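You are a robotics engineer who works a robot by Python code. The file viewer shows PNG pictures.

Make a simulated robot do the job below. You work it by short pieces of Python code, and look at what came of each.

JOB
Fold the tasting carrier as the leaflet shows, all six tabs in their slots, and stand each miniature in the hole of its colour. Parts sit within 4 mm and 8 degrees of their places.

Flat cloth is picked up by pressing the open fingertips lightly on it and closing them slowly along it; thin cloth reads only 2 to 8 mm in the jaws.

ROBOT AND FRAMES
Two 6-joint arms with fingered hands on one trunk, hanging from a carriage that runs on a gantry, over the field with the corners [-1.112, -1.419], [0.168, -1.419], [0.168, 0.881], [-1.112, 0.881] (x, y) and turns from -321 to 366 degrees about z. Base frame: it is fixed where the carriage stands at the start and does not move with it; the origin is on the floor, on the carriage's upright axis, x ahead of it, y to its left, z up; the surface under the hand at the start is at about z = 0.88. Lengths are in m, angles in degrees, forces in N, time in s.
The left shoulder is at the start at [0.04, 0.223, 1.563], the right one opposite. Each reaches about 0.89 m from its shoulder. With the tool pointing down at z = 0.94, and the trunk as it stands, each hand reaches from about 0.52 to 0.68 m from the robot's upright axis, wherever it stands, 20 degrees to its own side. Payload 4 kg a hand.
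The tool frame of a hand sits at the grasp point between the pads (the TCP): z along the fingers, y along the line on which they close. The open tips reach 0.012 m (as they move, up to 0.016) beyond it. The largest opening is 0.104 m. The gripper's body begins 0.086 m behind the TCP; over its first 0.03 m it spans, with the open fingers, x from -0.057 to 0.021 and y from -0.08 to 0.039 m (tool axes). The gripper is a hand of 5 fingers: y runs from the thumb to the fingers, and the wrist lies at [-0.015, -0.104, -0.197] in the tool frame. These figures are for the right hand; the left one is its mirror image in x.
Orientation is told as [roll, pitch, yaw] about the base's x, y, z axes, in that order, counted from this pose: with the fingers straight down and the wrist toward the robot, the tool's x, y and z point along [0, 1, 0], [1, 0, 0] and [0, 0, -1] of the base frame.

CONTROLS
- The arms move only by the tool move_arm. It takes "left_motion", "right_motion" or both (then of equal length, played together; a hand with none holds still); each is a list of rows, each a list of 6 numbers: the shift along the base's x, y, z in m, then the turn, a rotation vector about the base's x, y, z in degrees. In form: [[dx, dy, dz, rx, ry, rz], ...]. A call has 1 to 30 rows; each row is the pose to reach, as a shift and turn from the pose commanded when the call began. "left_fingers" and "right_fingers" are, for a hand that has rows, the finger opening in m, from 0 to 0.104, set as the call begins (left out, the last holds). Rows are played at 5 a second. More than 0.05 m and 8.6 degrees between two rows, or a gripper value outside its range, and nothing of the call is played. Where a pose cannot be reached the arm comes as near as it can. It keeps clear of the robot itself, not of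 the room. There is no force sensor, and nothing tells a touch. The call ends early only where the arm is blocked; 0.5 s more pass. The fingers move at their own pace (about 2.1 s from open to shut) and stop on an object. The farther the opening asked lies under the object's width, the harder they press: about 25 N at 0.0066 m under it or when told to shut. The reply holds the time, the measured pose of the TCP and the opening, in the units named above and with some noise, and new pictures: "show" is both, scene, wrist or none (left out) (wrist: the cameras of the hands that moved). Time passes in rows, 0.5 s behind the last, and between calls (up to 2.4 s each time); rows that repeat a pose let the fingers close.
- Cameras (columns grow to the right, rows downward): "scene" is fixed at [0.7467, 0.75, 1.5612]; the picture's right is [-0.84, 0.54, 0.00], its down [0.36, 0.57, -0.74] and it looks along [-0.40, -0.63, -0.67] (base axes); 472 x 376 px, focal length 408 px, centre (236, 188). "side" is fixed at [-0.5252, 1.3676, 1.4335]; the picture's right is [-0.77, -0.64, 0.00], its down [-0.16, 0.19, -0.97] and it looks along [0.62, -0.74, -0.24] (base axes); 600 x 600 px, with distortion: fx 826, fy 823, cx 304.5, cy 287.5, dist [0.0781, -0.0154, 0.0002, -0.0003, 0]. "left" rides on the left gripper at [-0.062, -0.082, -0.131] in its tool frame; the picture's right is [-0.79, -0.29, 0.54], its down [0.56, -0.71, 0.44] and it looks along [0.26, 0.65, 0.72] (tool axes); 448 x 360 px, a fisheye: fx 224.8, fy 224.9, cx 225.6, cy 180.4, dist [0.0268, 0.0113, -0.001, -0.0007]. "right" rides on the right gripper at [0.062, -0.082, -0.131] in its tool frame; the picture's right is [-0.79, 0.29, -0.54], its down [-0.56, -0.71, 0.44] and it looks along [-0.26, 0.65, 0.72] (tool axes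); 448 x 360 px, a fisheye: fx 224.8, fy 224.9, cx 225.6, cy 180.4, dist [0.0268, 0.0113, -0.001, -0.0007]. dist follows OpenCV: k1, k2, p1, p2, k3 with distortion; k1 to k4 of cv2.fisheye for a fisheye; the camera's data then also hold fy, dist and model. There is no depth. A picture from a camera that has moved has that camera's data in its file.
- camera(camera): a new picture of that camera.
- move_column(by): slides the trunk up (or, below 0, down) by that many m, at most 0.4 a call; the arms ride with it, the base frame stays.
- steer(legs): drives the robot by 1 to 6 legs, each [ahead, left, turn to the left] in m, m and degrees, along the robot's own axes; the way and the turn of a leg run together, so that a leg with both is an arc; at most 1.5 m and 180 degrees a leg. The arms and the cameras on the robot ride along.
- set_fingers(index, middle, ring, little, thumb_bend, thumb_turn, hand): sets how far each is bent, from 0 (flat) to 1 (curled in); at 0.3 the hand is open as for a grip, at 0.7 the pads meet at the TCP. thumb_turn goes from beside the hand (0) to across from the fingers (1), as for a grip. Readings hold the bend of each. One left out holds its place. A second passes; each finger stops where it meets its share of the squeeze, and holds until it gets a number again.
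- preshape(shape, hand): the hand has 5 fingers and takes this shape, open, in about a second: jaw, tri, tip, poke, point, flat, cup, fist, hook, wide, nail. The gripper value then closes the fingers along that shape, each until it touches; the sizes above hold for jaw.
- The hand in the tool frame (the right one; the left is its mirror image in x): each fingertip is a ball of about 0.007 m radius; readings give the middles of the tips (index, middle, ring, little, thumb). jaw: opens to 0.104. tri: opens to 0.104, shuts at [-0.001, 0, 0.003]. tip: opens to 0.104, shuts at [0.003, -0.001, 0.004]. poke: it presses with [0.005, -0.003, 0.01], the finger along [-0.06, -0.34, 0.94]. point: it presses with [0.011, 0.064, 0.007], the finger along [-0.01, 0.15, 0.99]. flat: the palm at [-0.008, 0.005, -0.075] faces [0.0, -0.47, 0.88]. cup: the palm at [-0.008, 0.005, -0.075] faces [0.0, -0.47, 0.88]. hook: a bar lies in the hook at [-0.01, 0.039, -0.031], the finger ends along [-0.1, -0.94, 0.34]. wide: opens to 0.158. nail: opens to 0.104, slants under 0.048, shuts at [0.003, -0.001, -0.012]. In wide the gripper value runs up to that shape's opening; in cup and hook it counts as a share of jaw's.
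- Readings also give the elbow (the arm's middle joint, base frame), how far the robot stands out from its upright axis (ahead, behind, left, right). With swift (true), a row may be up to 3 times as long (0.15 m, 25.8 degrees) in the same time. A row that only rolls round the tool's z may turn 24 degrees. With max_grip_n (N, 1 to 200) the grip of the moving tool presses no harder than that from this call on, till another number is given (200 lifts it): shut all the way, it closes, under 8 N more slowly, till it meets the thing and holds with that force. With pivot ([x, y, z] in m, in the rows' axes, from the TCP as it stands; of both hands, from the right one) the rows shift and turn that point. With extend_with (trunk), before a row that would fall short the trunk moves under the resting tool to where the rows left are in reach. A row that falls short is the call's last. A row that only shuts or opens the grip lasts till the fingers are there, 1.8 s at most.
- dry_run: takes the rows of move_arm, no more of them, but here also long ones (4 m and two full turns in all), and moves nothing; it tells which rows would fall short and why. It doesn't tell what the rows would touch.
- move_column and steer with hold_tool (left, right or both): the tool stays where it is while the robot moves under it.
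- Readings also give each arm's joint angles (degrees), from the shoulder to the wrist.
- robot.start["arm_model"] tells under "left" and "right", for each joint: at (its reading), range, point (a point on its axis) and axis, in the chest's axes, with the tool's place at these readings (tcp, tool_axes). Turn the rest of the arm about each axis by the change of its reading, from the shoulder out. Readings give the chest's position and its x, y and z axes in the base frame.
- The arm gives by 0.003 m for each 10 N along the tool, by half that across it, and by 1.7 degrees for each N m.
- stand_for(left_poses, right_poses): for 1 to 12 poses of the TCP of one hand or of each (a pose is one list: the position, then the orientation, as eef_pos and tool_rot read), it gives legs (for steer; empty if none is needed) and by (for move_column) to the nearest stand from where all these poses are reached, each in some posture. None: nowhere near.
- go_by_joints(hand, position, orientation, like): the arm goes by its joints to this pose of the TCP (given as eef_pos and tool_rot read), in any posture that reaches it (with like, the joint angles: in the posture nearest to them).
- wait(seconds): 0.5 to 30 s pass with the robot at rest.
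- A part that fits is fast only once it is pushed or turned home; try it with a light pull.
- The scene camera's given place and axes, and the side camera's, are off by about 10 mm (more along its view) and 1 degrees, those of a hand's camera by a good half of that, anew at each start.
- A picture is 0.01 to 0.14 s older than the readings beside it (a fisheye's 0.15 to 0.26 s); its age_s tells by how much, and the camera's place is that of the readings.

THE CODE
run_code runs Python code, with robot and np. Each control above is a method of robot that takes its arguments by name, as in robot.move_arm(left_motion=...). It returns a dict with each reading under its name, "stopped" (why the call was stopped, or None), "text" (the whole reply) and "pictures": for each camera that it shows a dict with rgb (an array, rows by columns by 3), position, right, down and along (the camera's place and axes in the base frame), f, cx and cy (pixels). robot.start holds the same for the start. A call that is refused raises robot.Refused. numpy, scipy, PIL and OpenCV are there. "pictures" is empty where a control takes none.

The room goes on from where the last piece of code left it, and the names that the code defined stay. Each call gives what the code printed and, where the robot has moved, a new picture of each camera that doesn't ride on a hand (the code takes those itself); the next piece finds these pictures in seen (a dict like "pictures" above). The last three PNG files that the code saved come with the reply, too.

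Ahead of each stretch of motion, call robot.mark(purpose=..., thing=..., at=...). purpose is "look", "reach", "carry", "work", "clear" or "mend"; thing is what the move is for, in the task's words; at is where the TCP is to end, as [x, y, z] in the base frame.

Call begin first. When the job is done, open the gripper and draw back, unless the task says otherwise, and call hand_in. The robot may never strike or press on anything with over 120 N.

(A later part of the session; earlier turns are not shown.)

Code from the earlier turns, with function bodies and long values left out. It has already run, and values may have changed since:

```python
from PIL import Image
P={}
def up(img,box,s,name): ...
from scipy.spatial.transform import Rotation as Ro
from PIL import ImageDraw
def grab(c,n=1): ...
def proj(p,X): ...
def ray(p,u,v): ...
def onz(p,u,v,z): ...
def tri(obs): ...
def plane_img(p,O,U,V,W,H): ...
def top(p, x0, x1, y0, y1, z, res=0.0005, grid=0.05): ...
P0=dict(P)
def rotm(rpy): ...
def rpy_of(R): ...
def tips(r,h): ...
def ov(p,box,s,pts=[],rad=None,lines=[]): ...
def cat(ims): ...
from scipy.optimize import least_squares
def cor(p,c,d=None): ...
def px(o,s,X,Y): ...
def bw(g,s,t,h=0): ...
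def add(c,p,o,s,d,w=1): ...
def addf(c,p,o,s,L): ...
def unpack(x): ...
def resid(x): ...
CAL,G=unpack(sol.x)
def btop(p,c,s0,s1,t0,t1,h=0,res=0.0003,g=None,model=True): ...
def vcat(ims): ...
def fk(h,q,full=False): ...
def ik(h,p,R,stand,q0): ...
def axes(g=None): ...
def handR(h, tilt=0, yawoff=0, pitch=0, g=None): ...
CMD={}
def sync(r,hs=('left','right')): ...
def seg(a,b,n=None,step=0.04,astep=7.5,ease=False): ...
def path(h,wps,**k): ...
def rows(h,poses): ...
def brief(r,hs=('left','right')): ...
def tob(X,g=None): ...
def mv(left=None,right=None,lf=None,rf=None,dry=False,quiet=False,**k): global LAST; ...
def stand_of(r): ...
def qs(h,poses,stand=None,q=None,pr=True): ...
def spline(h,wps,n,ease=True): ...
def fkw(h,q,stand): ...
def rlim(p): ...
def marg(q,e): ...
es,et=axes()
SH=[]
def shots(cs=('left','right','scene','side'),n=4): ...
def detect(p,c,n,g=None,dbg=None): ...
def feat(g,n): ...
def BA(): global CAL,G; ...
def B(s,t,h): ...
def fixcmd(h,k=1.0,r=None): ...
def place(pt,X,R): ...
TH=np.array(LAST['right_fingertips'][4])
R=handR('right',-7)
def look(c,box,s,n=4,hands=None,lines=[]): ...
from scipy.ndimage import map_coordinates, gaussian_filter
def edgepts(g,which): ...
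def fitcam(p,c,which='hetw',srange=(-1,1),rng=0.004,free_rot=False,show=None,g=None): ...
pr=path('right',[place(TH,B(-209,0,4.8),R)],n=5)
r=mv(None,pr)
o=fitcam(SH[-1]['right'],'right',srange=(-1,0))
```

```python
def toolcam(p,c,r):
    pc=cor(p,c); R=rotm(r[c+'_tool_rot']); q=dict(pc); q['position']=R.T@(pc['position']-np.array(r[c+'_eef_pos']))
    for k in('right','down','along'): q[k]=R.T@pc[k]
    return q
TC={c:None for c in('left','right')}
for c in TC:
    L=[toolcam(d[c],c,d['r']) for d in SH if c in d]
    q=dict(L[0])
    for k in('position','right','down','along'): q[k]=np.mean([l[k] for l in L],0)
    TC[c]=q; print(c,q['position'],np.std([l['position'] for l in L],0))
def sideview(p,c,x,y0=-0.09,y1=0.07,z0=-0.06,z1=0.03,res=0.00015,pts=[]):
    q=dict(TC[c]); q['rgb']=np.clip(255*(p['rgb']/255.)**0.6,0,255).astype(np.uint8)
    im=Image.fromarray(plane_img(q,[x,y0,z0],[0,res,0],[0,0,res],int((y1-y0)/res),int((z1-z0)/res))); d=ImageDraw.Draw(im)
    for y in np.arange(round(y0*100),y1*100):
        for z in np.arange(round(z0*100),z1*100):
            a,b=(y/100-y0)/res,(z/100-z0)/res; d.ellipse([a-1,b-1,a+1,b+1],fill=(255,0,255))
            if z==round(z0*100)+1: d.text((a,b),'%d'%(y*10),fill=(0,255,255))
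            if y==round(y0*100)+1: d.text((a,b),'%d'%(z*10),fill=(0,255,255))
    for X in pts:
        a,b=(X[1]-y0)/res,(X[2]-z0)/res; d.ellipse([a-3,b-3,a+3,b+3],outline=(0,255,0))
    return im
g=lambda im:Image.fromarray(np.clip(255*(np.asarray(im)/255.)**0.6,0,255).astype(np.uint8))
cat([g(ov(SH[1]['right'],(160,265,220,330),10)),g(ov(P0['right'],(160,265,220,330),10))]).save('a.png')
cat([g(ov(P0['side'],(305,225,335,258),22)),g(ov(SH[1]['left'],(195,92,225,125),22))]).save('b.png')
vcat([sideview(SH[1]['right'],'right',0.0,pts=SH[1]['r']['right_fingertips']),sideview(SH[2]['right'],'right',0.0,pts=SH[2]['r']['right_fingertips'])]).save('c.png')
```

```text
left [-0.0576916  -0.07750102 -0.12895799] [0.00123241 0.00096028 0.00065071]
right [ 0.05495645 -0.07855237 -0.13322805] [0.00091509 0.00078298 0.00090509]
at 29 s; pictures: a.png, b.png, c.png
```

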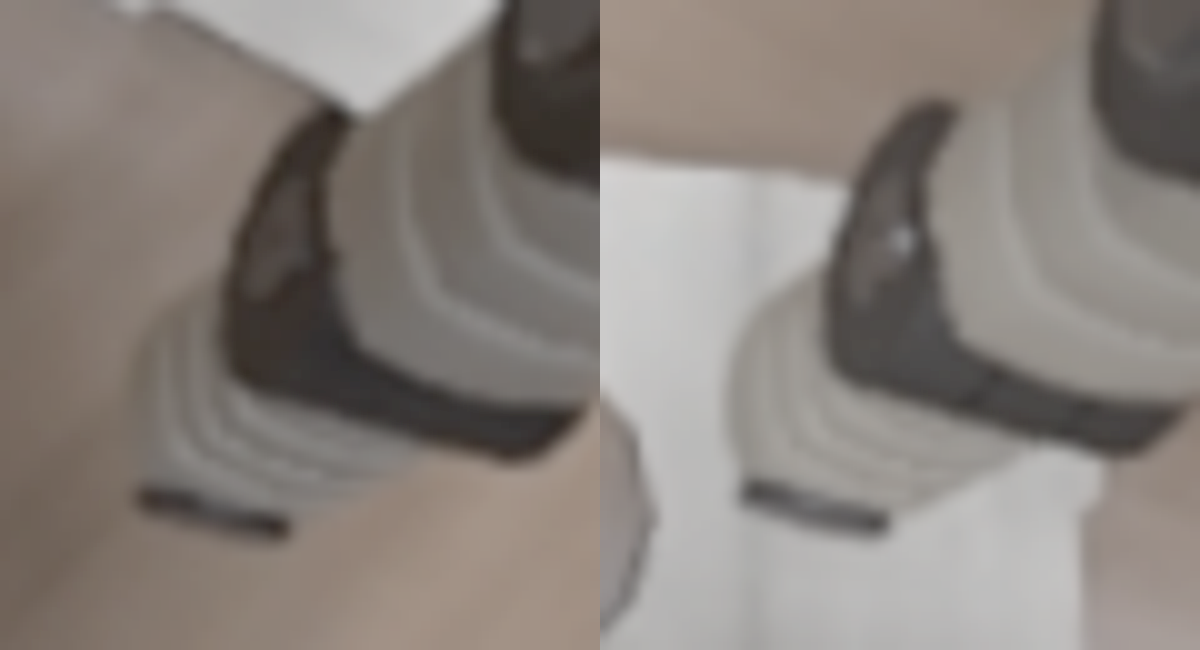

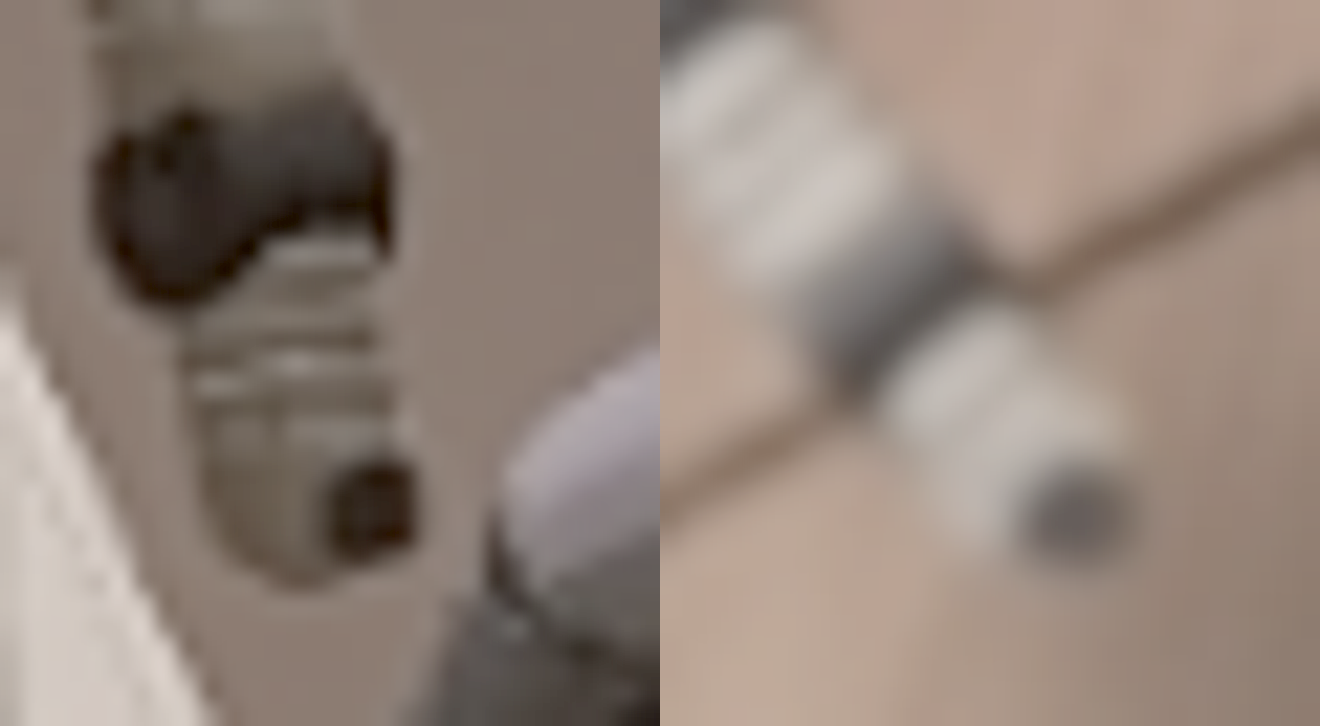

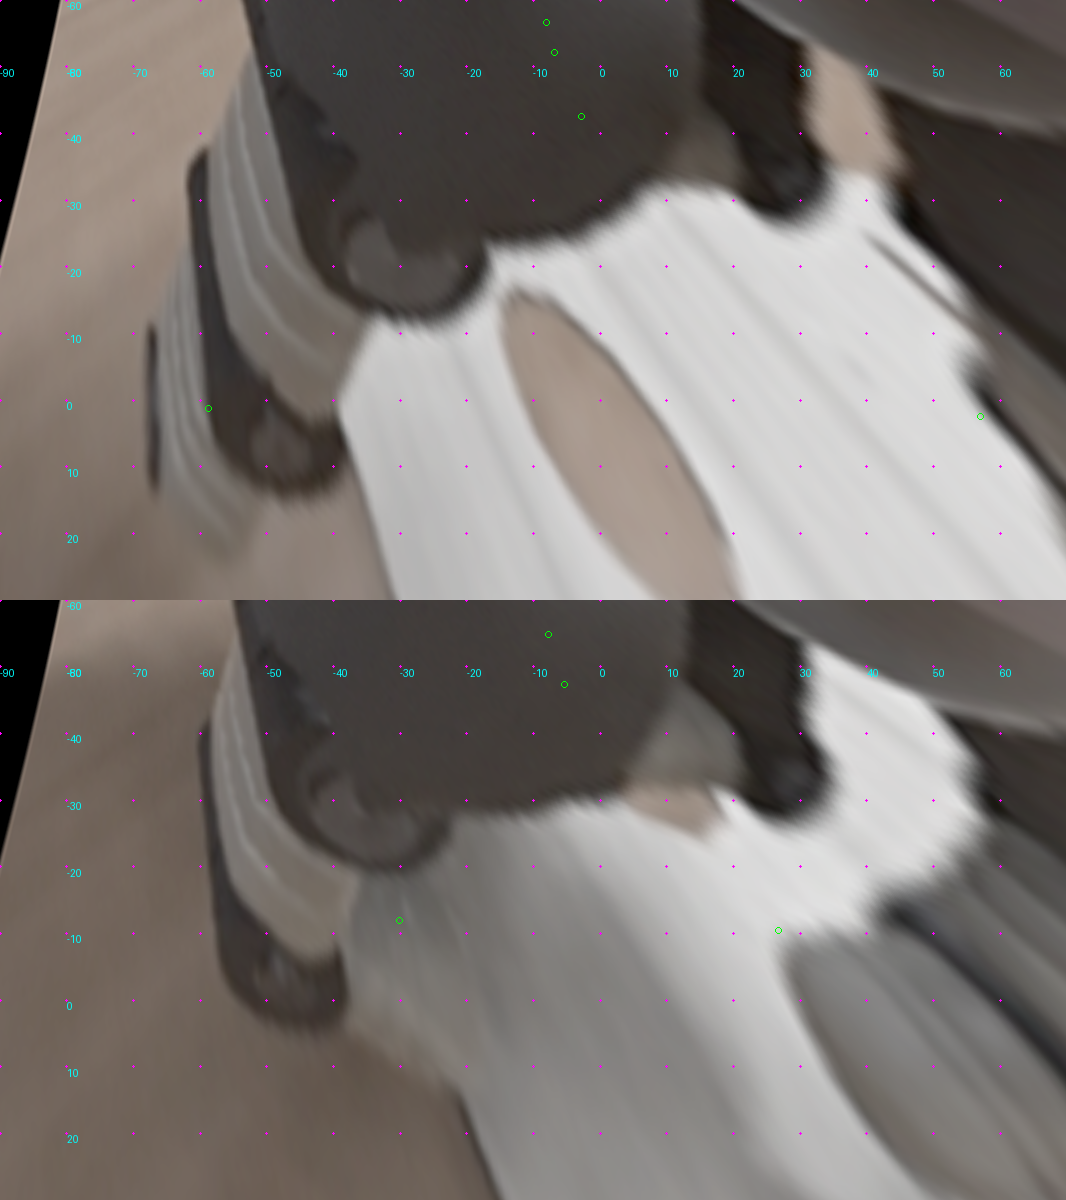

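```python
pr=path('right',[place(TH,B(-209,0,9),R),place(TH,B(-208.5,0,14),handR('right',-1))],n=2)
r=mv(None,pr); print(r['right_fingertips'][0],r['right_fingertips'][4])
look('right',(130,130,300,320),5,hands=['right'],lines=[[B(-213.5,-12,0),B(-213.5,12,0)],[B(-172,-75,0),B(-172,75,0)]]).save('a.png')
cat([look('left',(150,70,260,160),8),look('side',(350,305,430,350),10)]).save('b.png')
```

```text
t 30.3 stopped None chest [-0.0472, -0.215, 1.4533]
  ! right joints allow a turn about the tool's z of: [90.0, -20.0]
right stz [-178.1    0.5    3.8] err [0.1 0.2 1.3] [ 0.1 -0.1  0. ] open 0.0416 nail [0.63, 0.93, 0.95, 0.96, 0.41, 1.0] q [32.3, 1.3, 0.0, 52.1, 39.4, -86.3, -94.3]
   tips [[-150.7, -7.4, 14.7], [-184.3, 11.0, 51.0], [-186.8, 26.5, 58.6], [-189.0, 41.6, 65.6], [-208.6, 0.5, 16.7]]
[0.0078, 0.0276, -0.0104] [0.0, -0.0303, -0.0135]
at 30 s; pictures: scene, side, a.png, b.png
```

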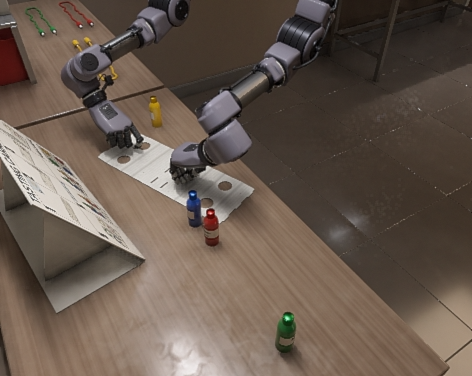

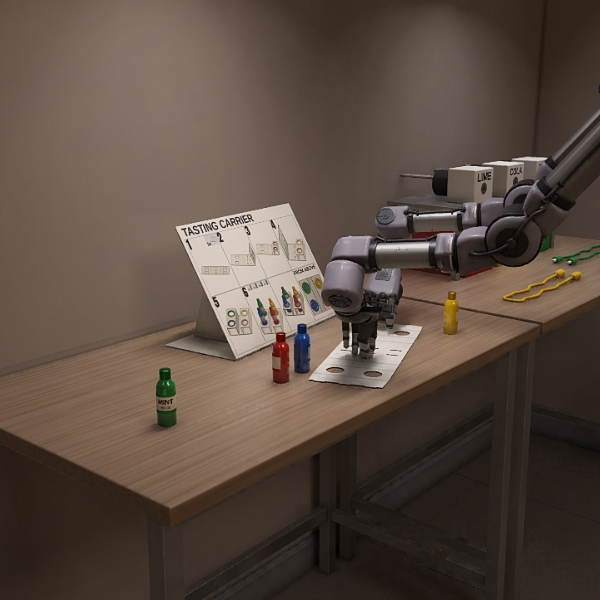

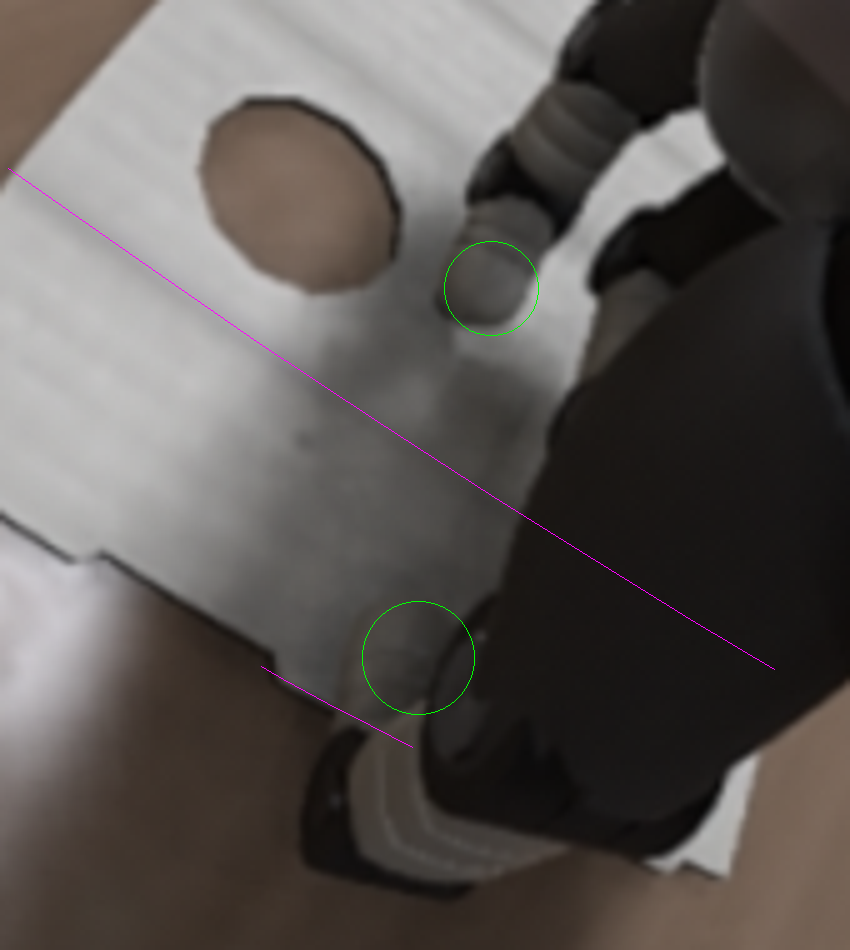

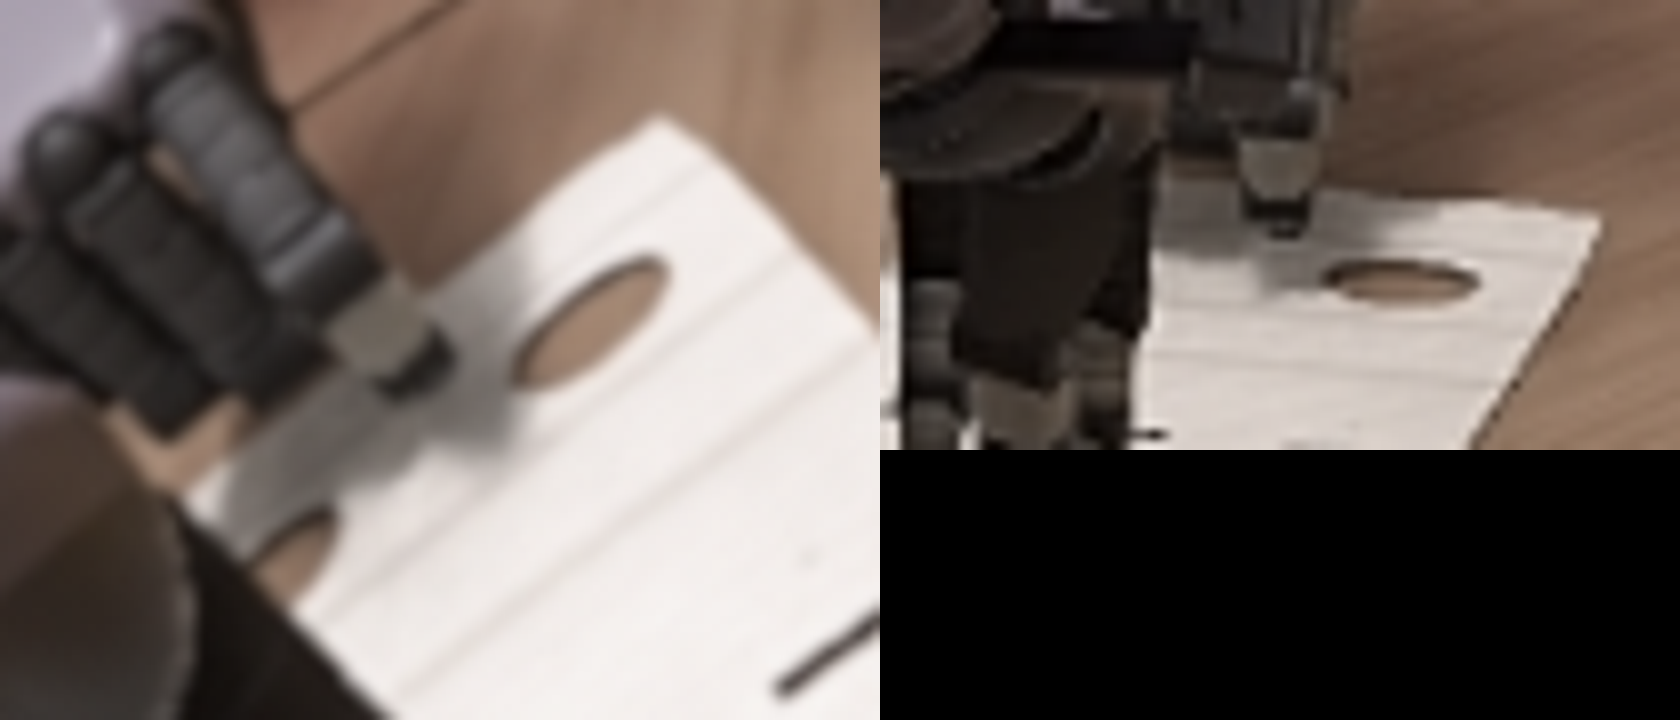

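```python
RS=[d for d in SH if 'right' in d]
print(len(RS))
ref=RS[3]
def align(refp,p,c,mask_fn,pc0):
    pr_=cor(refp,c); ss,tt=np.meshgrid(np.arange(-0.225,0.03,0.0006),np.arange(-0.085,0.0,0.0006))
    m=mask_fn(ss,tt); X=np.array([G['cx'],G['cy'],G['z']])+ss[m][:,None]*es+tt[m][:,None]*et
    def hp(im):
        L=np.log(im.astype(float).mean(2)+8); return gaussian_filter(L,0.7)-gaussian_filter(L,3)
    A=hp(refp['rgb']); Bm=hp(p['rgb']); uv=proj(pr_,X); ok=(uv[:,0]>30)&(uv[:,1]>20); X=X[ok]; uv=uv[ok]
    a=map_coordinates(A,[uv[:,1],uv[:,0]],order=1)
    def cam(x):
        q=dict(pc0); Rr=Ro.from_rotvec(x[3:]).as_matrix(); q['position']=pc0['position']+x[:3]
        for k in('right','down','along'): q[k]=Rr@pc0[k]
        return q
    def f(x):
        w=proj(cam(x),X); return np.r_[map_coordinates(Bm,[w[:,1],w[:,0]],order=1)-a,x[3:]*20]
    s=least_squares(f,np.zeros(6),x_scale=1e-3,diff_step=None,loss='soft_l1',f_scale=0.05,jac='3-point')
    return cam(s.x),s.x
es,et=axes()
mk=lambda s,t:(t<-0.017)&((s<-0.12)|(t<-0.035))
for d in RS[2:]:
    q,x=align(ref['right'],d['right'],'right',mk,cor(d['right'],'right'))
    Mc=np.array([q['right'],q['down'],q['along']]).T; Mt=np.array([TC['right'][k] for k in('right','down','along')]).T
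    Rt=Mc@np.linalg.inv(Mt); pt=q['position']-Rt@TC['right']['position']
    print(np.round(tob(pt)*1000,1),'read',np.round(tob(d['r']['right_eef_pos'])*1000,1),'thumb',np.round(tob(pt+Rt@np.array(d['r']['right_fingertips'][4]))*1000,1),np.round(np.degrees(x[3:]),2),'fk',np.round(tob(fkw('right',d['r']['right_joint angles'],stand_of(d['r']))[0])*1000,1))
cat([g(ov(d['right'],(175,235,245,320),6)) for d in RS[3:7]]).save('a.png')
```

```text
8
[-193.4    0.8   15.9] read [-193.7    1.    16.1] thumb [-223.5    0.7   27.9] [-0.06  0.06  0.08] fk [-192.3   -0.6   17.1]
[-1.891e+02 -1.000e-01 -8.000e-01] read [-189.5    0.3    0. ] thumb [-220.9   -0.3    8.2] [0. 0. 0.] fk [-188.7   -1.4    0.2]
[-1.82e+02  1.00e-01 -4.00e-01] read [-180.5   -0.8   -0.3] thumb [-2.138e+02 -1.000e-01  8.600e+00] [-0.07 -0.08  0.02] fk [-180.7   -1.3    1.2]
[-188.3    0.4   -2.5] read [-188.7    0.9   -2.5] thumb [-218.6   -1.3    7.9] [-0.09  0.03  0.09] fk [-187.3   -0.8   -1.5]
[-180.1    1.6   -0.9] read [-179.7    2.6    1.1] thumb [-212.8    1.6    8.5] [-0.12  0.16  0.  ] fk [-1.788e+02  1.000e-01 -0.000e+00]
[-177.2    0.4    2.1] read [-178.1    0.5    3.8] thumb [-207.8    0.5   14.9] [0.04 0.05 0.08] fk [-177.    -1.4    3. ]
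at 30 s; pictures: a.png
```

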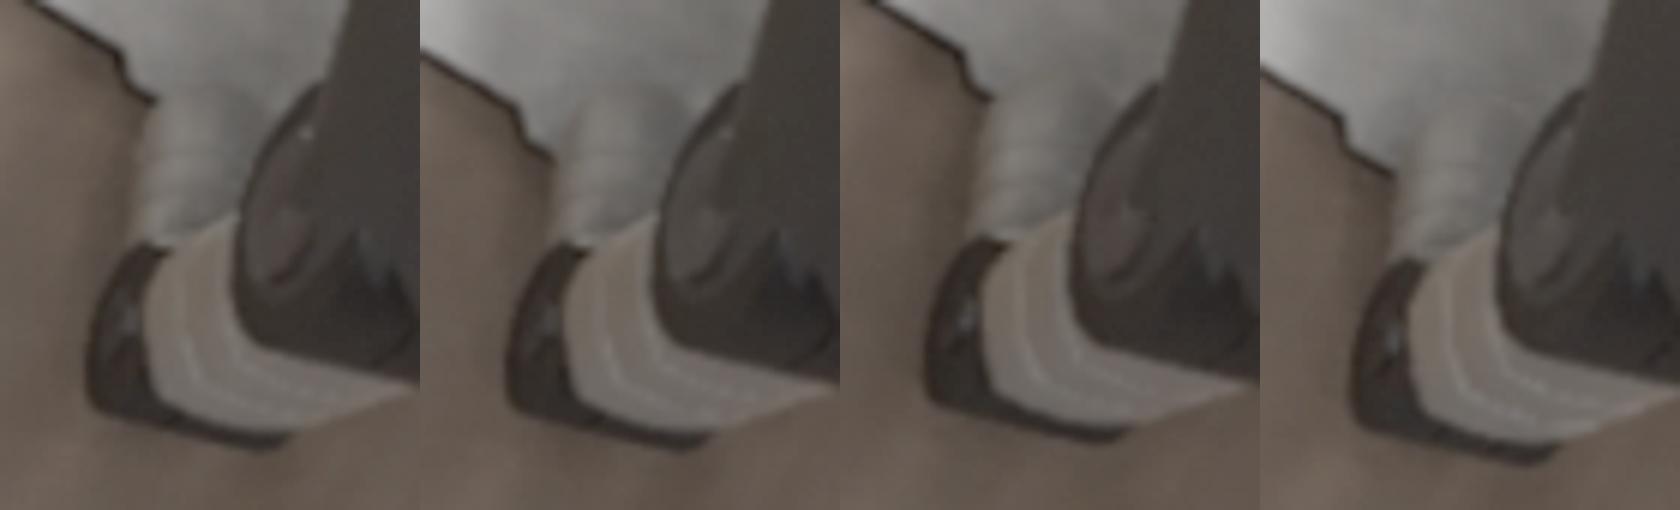

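```python
import matplotlib; matplotlib.use('Agg'); import matplotlib.pyplot as plt
fig,ax=plt.subplots(2,3,figsize=(16,9)); ax=ax.ravel()
LS=[d for d in SH if 'left' in d]
for k,(p,c,n) in enumerate([(LS[-1]['left'],'left','h_R_N'),(RS[3]['right'],'right','h_R_N'),(RS[-1]['right'],'right','h_R_N'),(P['side'],'side','h_L_N'),(P['side'],'side','h_L_F'),(RS[2]['right'],'right','h_R_N')]):
    pc=cor(p,c); X=feat(G,n); d=X-pc['position']; el=np.arctan2(-d[2],np.hypot(*d[:2])); u=np.r_[d[:2],0]/np.hypot(*d[:2]); w=np.cross([0,0,1],u)
    ds=np.linspace(-0.028,0.028,200); v=0
    for o in np.linspace(-0.003,0.003,7):
        uv=proj(pc,X+ds[:,None]*u+o*w); v=v+map_coordinates(p['rgb'][...,1].astype(float),[uv[:,1],uv[:,0]],order=3)/7
    ax[k].plot(ds*1000*np.tan(el),v); ax[k].set_title('%s %s el %.1f; x = mm*tan(el); R=%.1f'%(c,n,np.degrees(el),17.5*np.tan(el))); ax[k].grid()
plt.tight_layout(); plt.savefig('a.png',dpi=90)
cat([btop(RS[3]['right'],'right',-0.225,-0.12,-0.085,0.02,res=0.00012),btop(RS[1]['right'],'right',-0.225,-0.12,-0.085,0.02,res=0.00012)]).save('b.png')
```

```text
Traceback (most recent call last):
  File "code29", line 2, in <module>
    import matplotlib; matplotlib.use('Agg'); import matplotlib.pyplot as plt
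    ^^^^^^^^^^^^^^^^^
ModuleNotFoundError: No module named 'matplotlib'
at 30 s; pictures: none, as the robot has not moved
```

```python
LS=[d for d in SH if 'left' in d]; ims=[]
for k,(p,c,n) in enumerate([(LS[-1]['left'],'left','h_R_N'),(RS[3]['right'],'right','h_R_N'),(RS[-1]['right'],'right','h_R_N'),(P['side'],'side','h_L_N'),(P['side'],'side','h_L_F'),(RS[2]['right'],'right','h_R_N')]):
    pc=cor(p,c); X=feat(G,n); d=X-pc['position']; el=np.arctan2(-d[2],np.hypot(*d[:2])); u=np.r_[d[:2],0]/np.hypot(*d[:2]); w=np.cross([0,0,1],u)
    xs=np.linspace(-10,10,400); ds=0.0175+xs/1000/np.tan(el); v=0
    for o in np.linspace(-0.003,0.003,7):
        uv=proj(pc,X+ds[:,None]*u+o*w); v=v+map_coordinates(p['rgb'][...,1].astype(float),[uv[:,1],uv[:,0]],order=3)/7
    im=Image.new('RGB',(500,400),'white'); dr=ImageDraw.Draw(im)
    for x in range(-10,11): dr.line([(250+x*24,0),(250+x*24,400)],fill=(200,200,200)); dr.text((250+x*24,385),str(x),fill=0)
    dr.line([(250+x*24,390-y*1.5) for x,y in zip(xs,v)],fill=(255,0,0)); dr.text((5,5),'%s %s el %.0f'%(c,n,np.degrees(el)),fill=0); ims.append(im)
vcat([cat(ims[:3]),cat(ims[3:])]).save('a.png')
cat([btop(RS[3]['right'],'right',-0.225,-0.12,-0.085,0.02,res=0.00013),btop(RS[1]['right'],'right',-0.225,-0.12,-0.085,0.02,res=0.00013)]).save('b.png')
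```

```text
at 30 s; pictures: a.png, b.png
```

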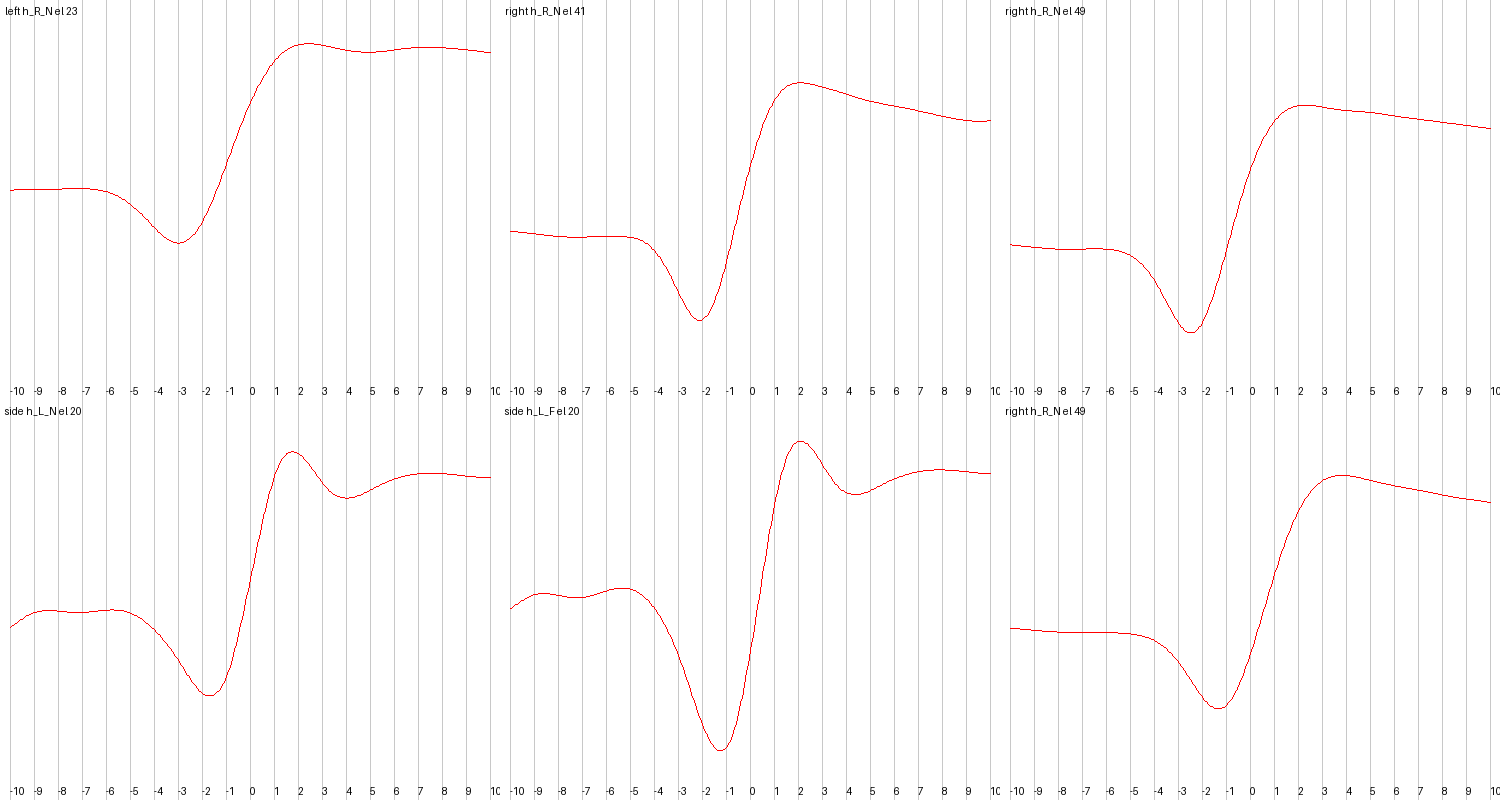

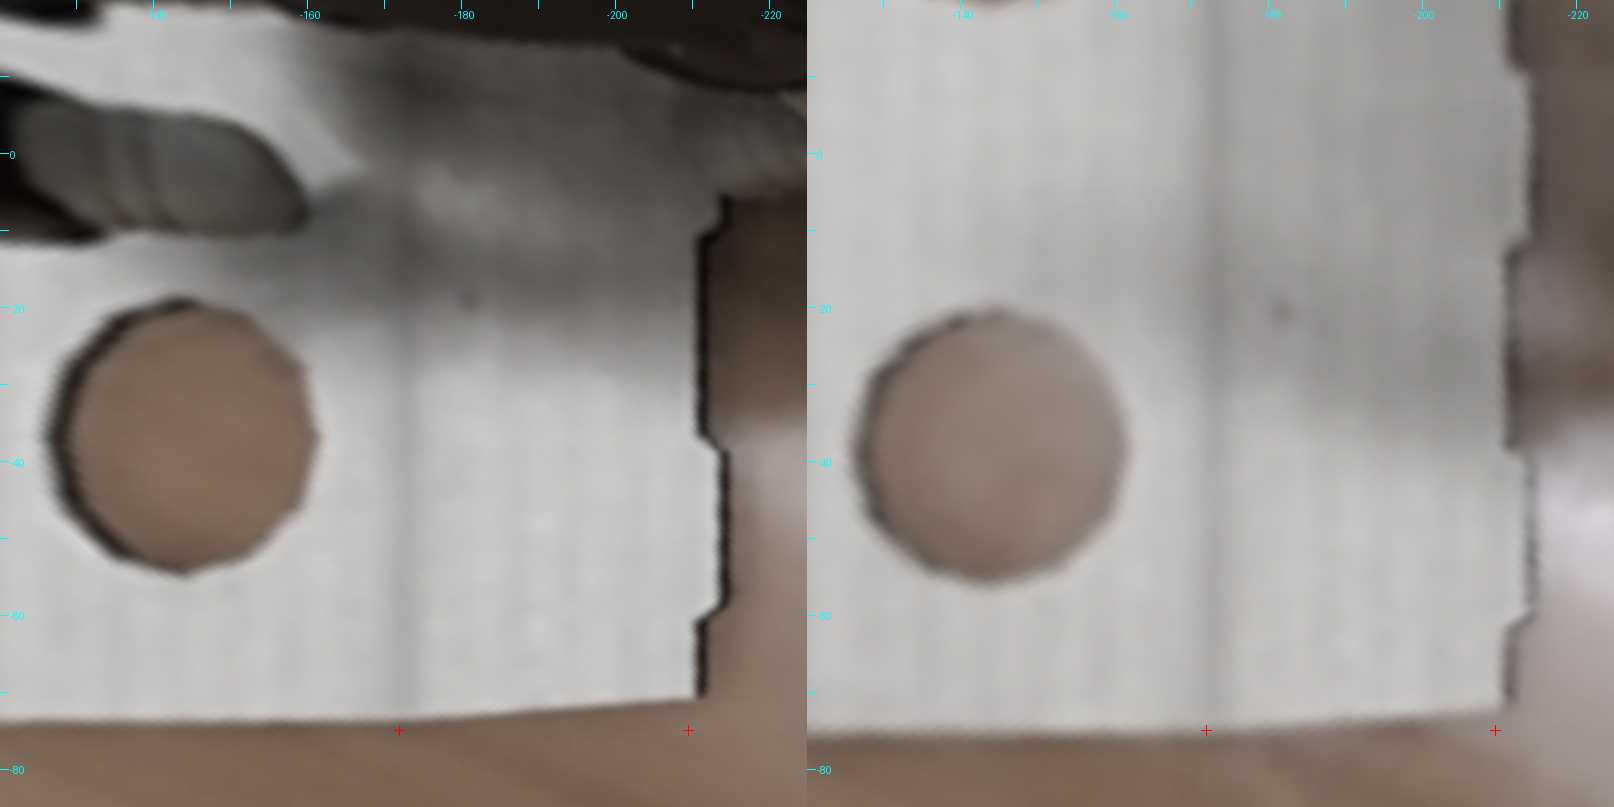

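```python
CMD['right']=(CMD['right'][0]+np.array([0,0,0.0012]),CMD['right'][1])
TH=np.array([0.0002,-0.0303,-0.013]); IX=np.array([0.0078,0.0276,-0.0104])
robot.mark(purpose='mend',thing='tasting carrier: right wing, end panel',at=B(-178,0,8).tolist())
R=handR('right',-22)
pr=path('right',[place(TH,B(-220,0,13),handR('right',-15))],n=2)+seg(place(TH,B(-220,0,13),handR('right',-15)),place(TH,B(-220,0,6.9),R),n=2)+seg(place(TH,B(-220,0,6.9),R),place(TH,B(-210,0,6.9),R),n=4)
r=mv(None,pr,dry=True)
if 'every row' in r['text']:
    r=mv(None,pr); print(r['right_fingertips'][0],r['right_fingertips'][4])
    g(look('right',(130,130,300,320),5,hands=['right'],lines=[[B(-213.5,-12,0),B(-213.5,12,0)],[B(-172,-75,0),B(-172,75,0)]])).save('a.png')
    g(cat([look('left',(150,70,260,160),8),look('side',(350,305,430,350),10)])).save('b.png')
```

```text
right hand would fall short: row 4, 6, 7, 8 (row 4: the arm is stretched; short by 0.001 m and 3.0 degrees; the last pose is in reach with the trunk moved by -0.1 m; with extend_with the robot looks for a place from which the rows are in reach)
right fingertips at the last pose, as now bent (base frame): [[0.499, -0.159, 0.908], [0.532, -0.192, 0.93], [0.549, -0.191, 0.936], [0.566, -0.19, 0.941], [0.527, -0.206, 0.888]]
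at 30 s; pictures: scene, side
```

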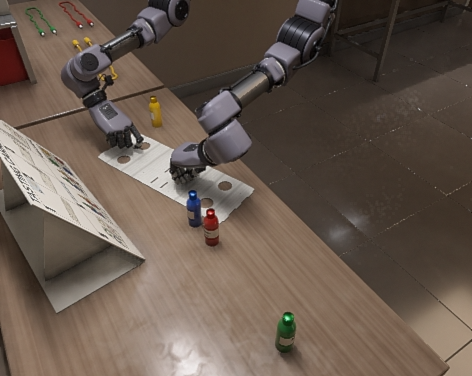

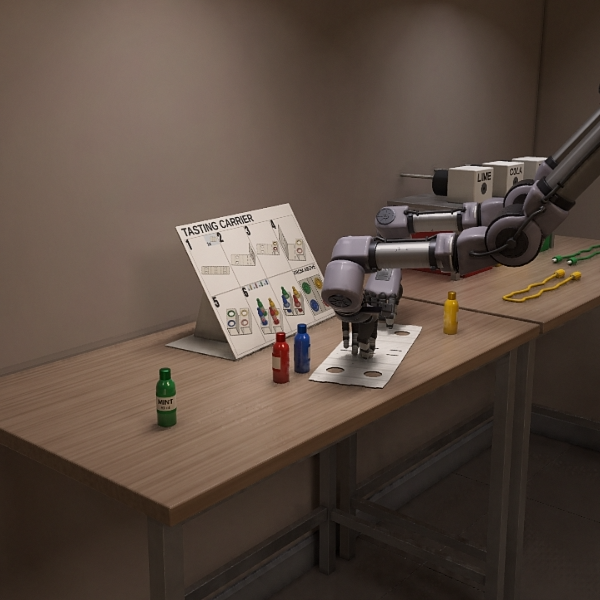

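```python
def HR(h,tilt=0,yaw=0,pitch=0):
    sg=1 if h=='right' else -1
    return Ro.from_euler('z',sg*yaw,degrees=True).as_matrix()@handR(h,tilt,0,pitch)
R=HR('right',-20,-15)
a=place(TH,B(-220,-2,14),HR('right',-16,-12)); b=place(TH,B(-220,-2,6.9),R); c_=place(TH,B(-210,-2,6.9),R)
pr=path('right',[a],n=3)+seg(a,b,n=2)+seg(b,c_,n=4)
r=mv(None,pr,dry=True); qs('right',pr[4::2])
if 'every row' in r['text']:
    r=mv(None,pr); print(r['right_fingertips'][0],r['right_fingertips'][4])
    g(look('right',(130,130,300,320),5,hands=['right'],lines=[[B(-213.5,-12,0),B(-213.5,12,0)],[B(-172,-75,0),B(-172,75,0)]])).save('a.png')
    g(cat([look('left',(150,70,260,160),8),look('side',(350,305,430,350),10)])).save('b.png')
```

```text
every row is in reach
right fingertips at the last pose, as now bent (base frame): [[0.51, -0.153, 0.906], [0.533, -0.193, 0.929], [0.55, -0.196, 0.936], [0.567, -0.199, 0.941], [0.525, -0.207, 0.888]]
[ 29.  10.  51.  67. -78. -94.] 0.0
[ 28.   9.  52.  66. -77. -93.] 0.0
[ 28.   9.  52.  66. -77. -93.] 0.0
t 32.4 stopped None chest [-0.0469, -0.2154, 1.4534]
  ! right joints allow a turn about the tool's z of: [110.0, -20.0]
right stz [-181.1    8.4    7.1] err [-2.9  1.7  2.1] [-0.1 -0.2  0.2] open 0.0423 nail [0.63, 0.93, 0.95, 0.96, 0.4, 1.0] q [27.8, 9.1, 0.0, 53.3, 65.9, -77.5, -92.3]
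   tips [[-157.4, 6.5, 26.3], [-204.2, 13.1, 49.8], [-212.8, 26.9, 56.2], [-220.9, 40.3, 62.1], [-213.5, 0.0, 9.5]]
[0.0078, 0.0276, -0.0104] [-0.0002, -0.0307, -0.0136]
at 32 s; pictures: scene, side, a.png, b.png
```

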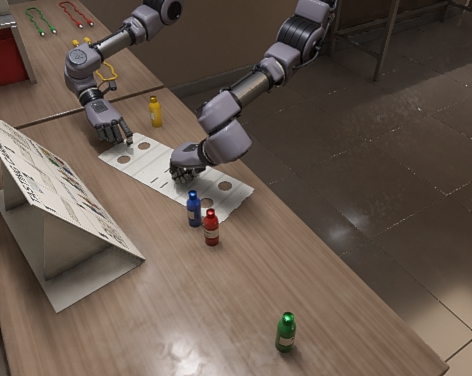

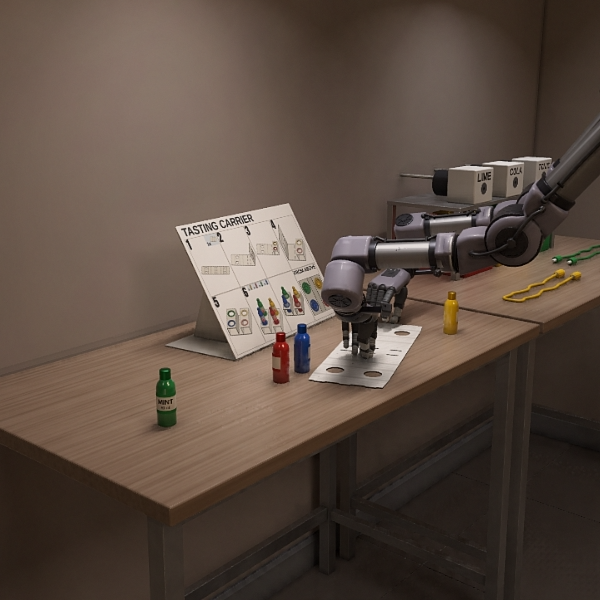

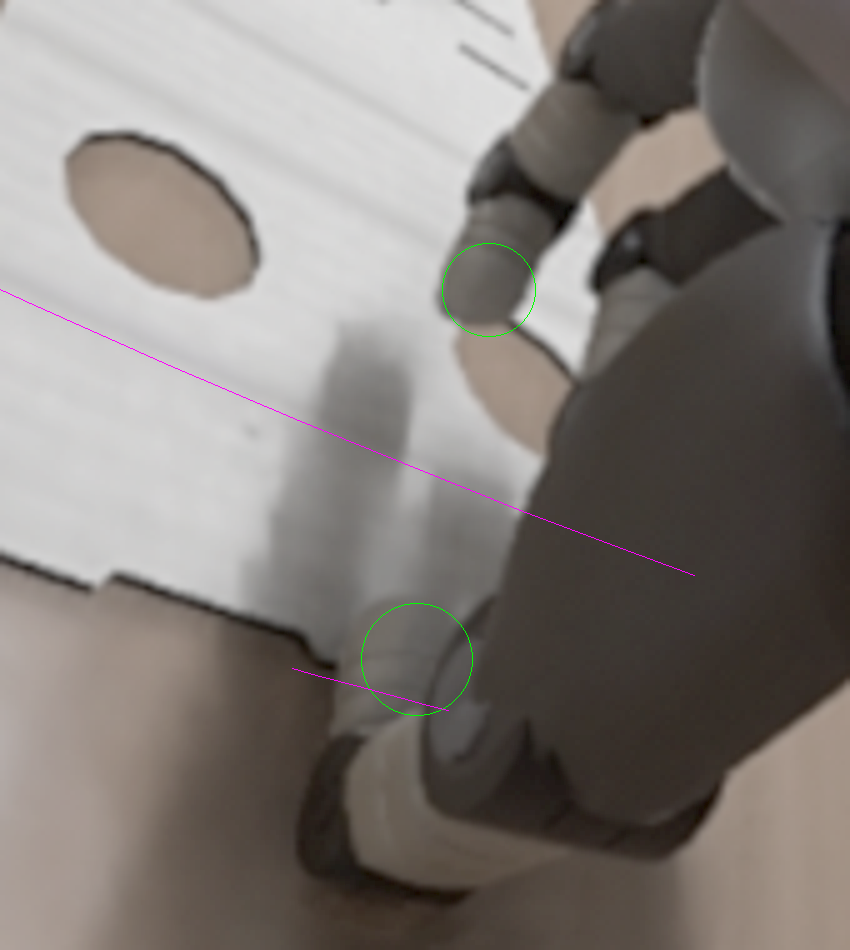

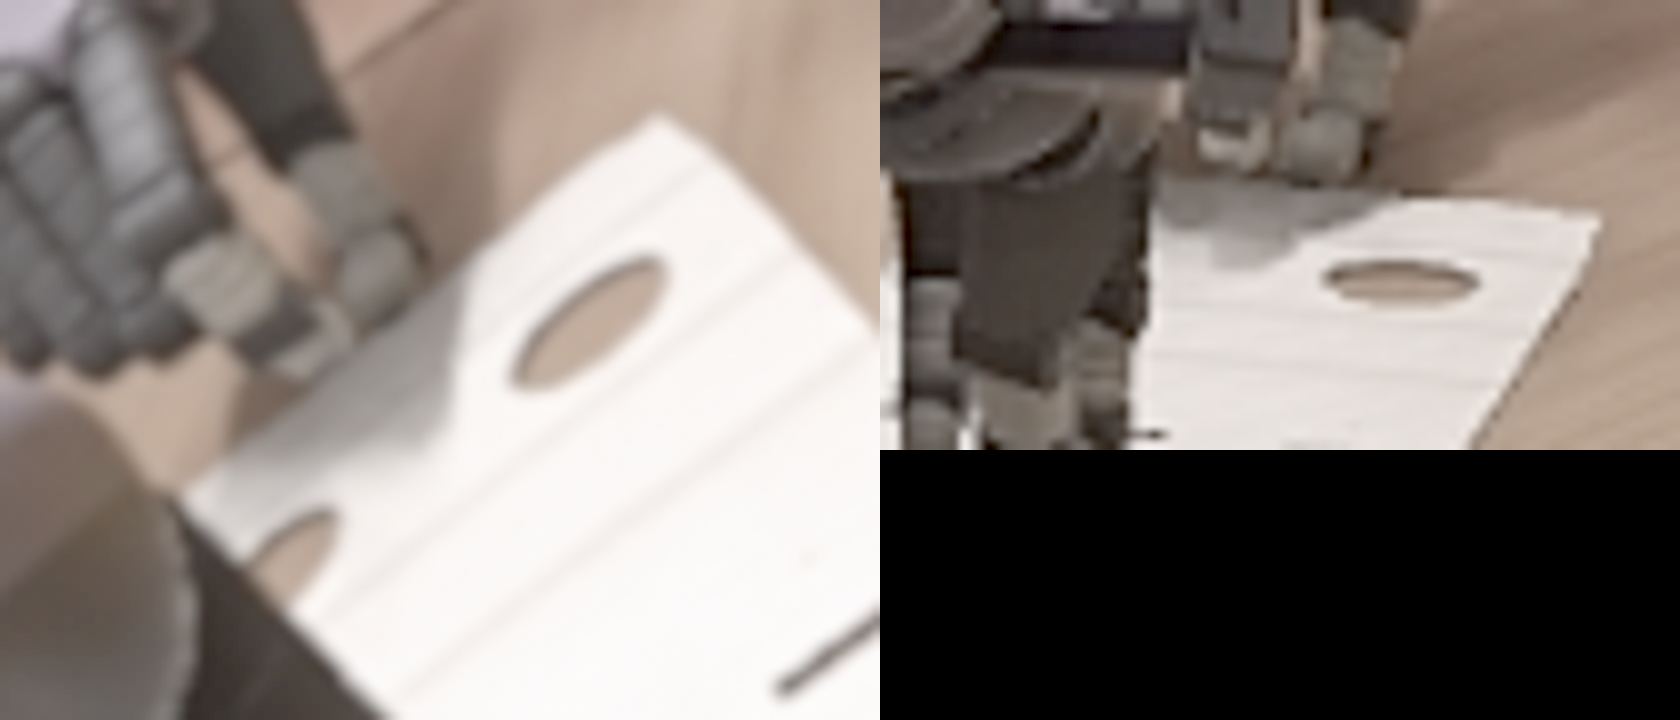

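```python
robot.mark(purpose='work',thing='tasting carrier: right wing, end panel',at=B(-175,0,15).tolist())
pr=path('right',[place(TH,B(-209,-2,9),R)],n=2)+seg(place(TH,B(-209,-2,9),R),place(TH,B(-208.5,-2,18),HR('right',-16,-15)),n=5)
r=mv(None,pr); print(r['right_fingertips'][0],r['right_fingertips'][4])
g(look('right',(100,130,300,320),5,hands=['right'],lines=[[B(-213.5,-12,0),B(-213.5,12,0)],[B(-172,-75,0),B(-172,75,0)]])).save('a.png')
g(cat([look('left',(150,70,260,160),8),look('side',(350,305,430,350),10)])).save('b.png')
```

```text
t 34.2 stopped None chest [-0.0473, -0.215, 1.4533]
  ! right joints allow a turn about the tool's z of: [100.0, -30.0]
right stz [-176.6    5.5   13.6] err [ 0.4 -1.1 -0.2] [ 0.1 -0.2  0.2] open 0.0418 nail [0.63, 0.93, 0.95, 0.96, 0.41, 1.0] q [25.8, 7.5, 0.0, 59.7, 59.9, -78.6, -86.8]
   tips [[-151.7, 4.0, 31.2], [-196.9, 11.0, 57.6], [-205.1, 24.8, 64.3], [-212.8, 38.4, 70.5], [-207.6, -2.8, 17.6]]
[0.0078, 0.0276, -0.0104] [0.0001, -0.0298, -0.0127]
at 34 s; pictures: scene, side, a.png, b.png
```

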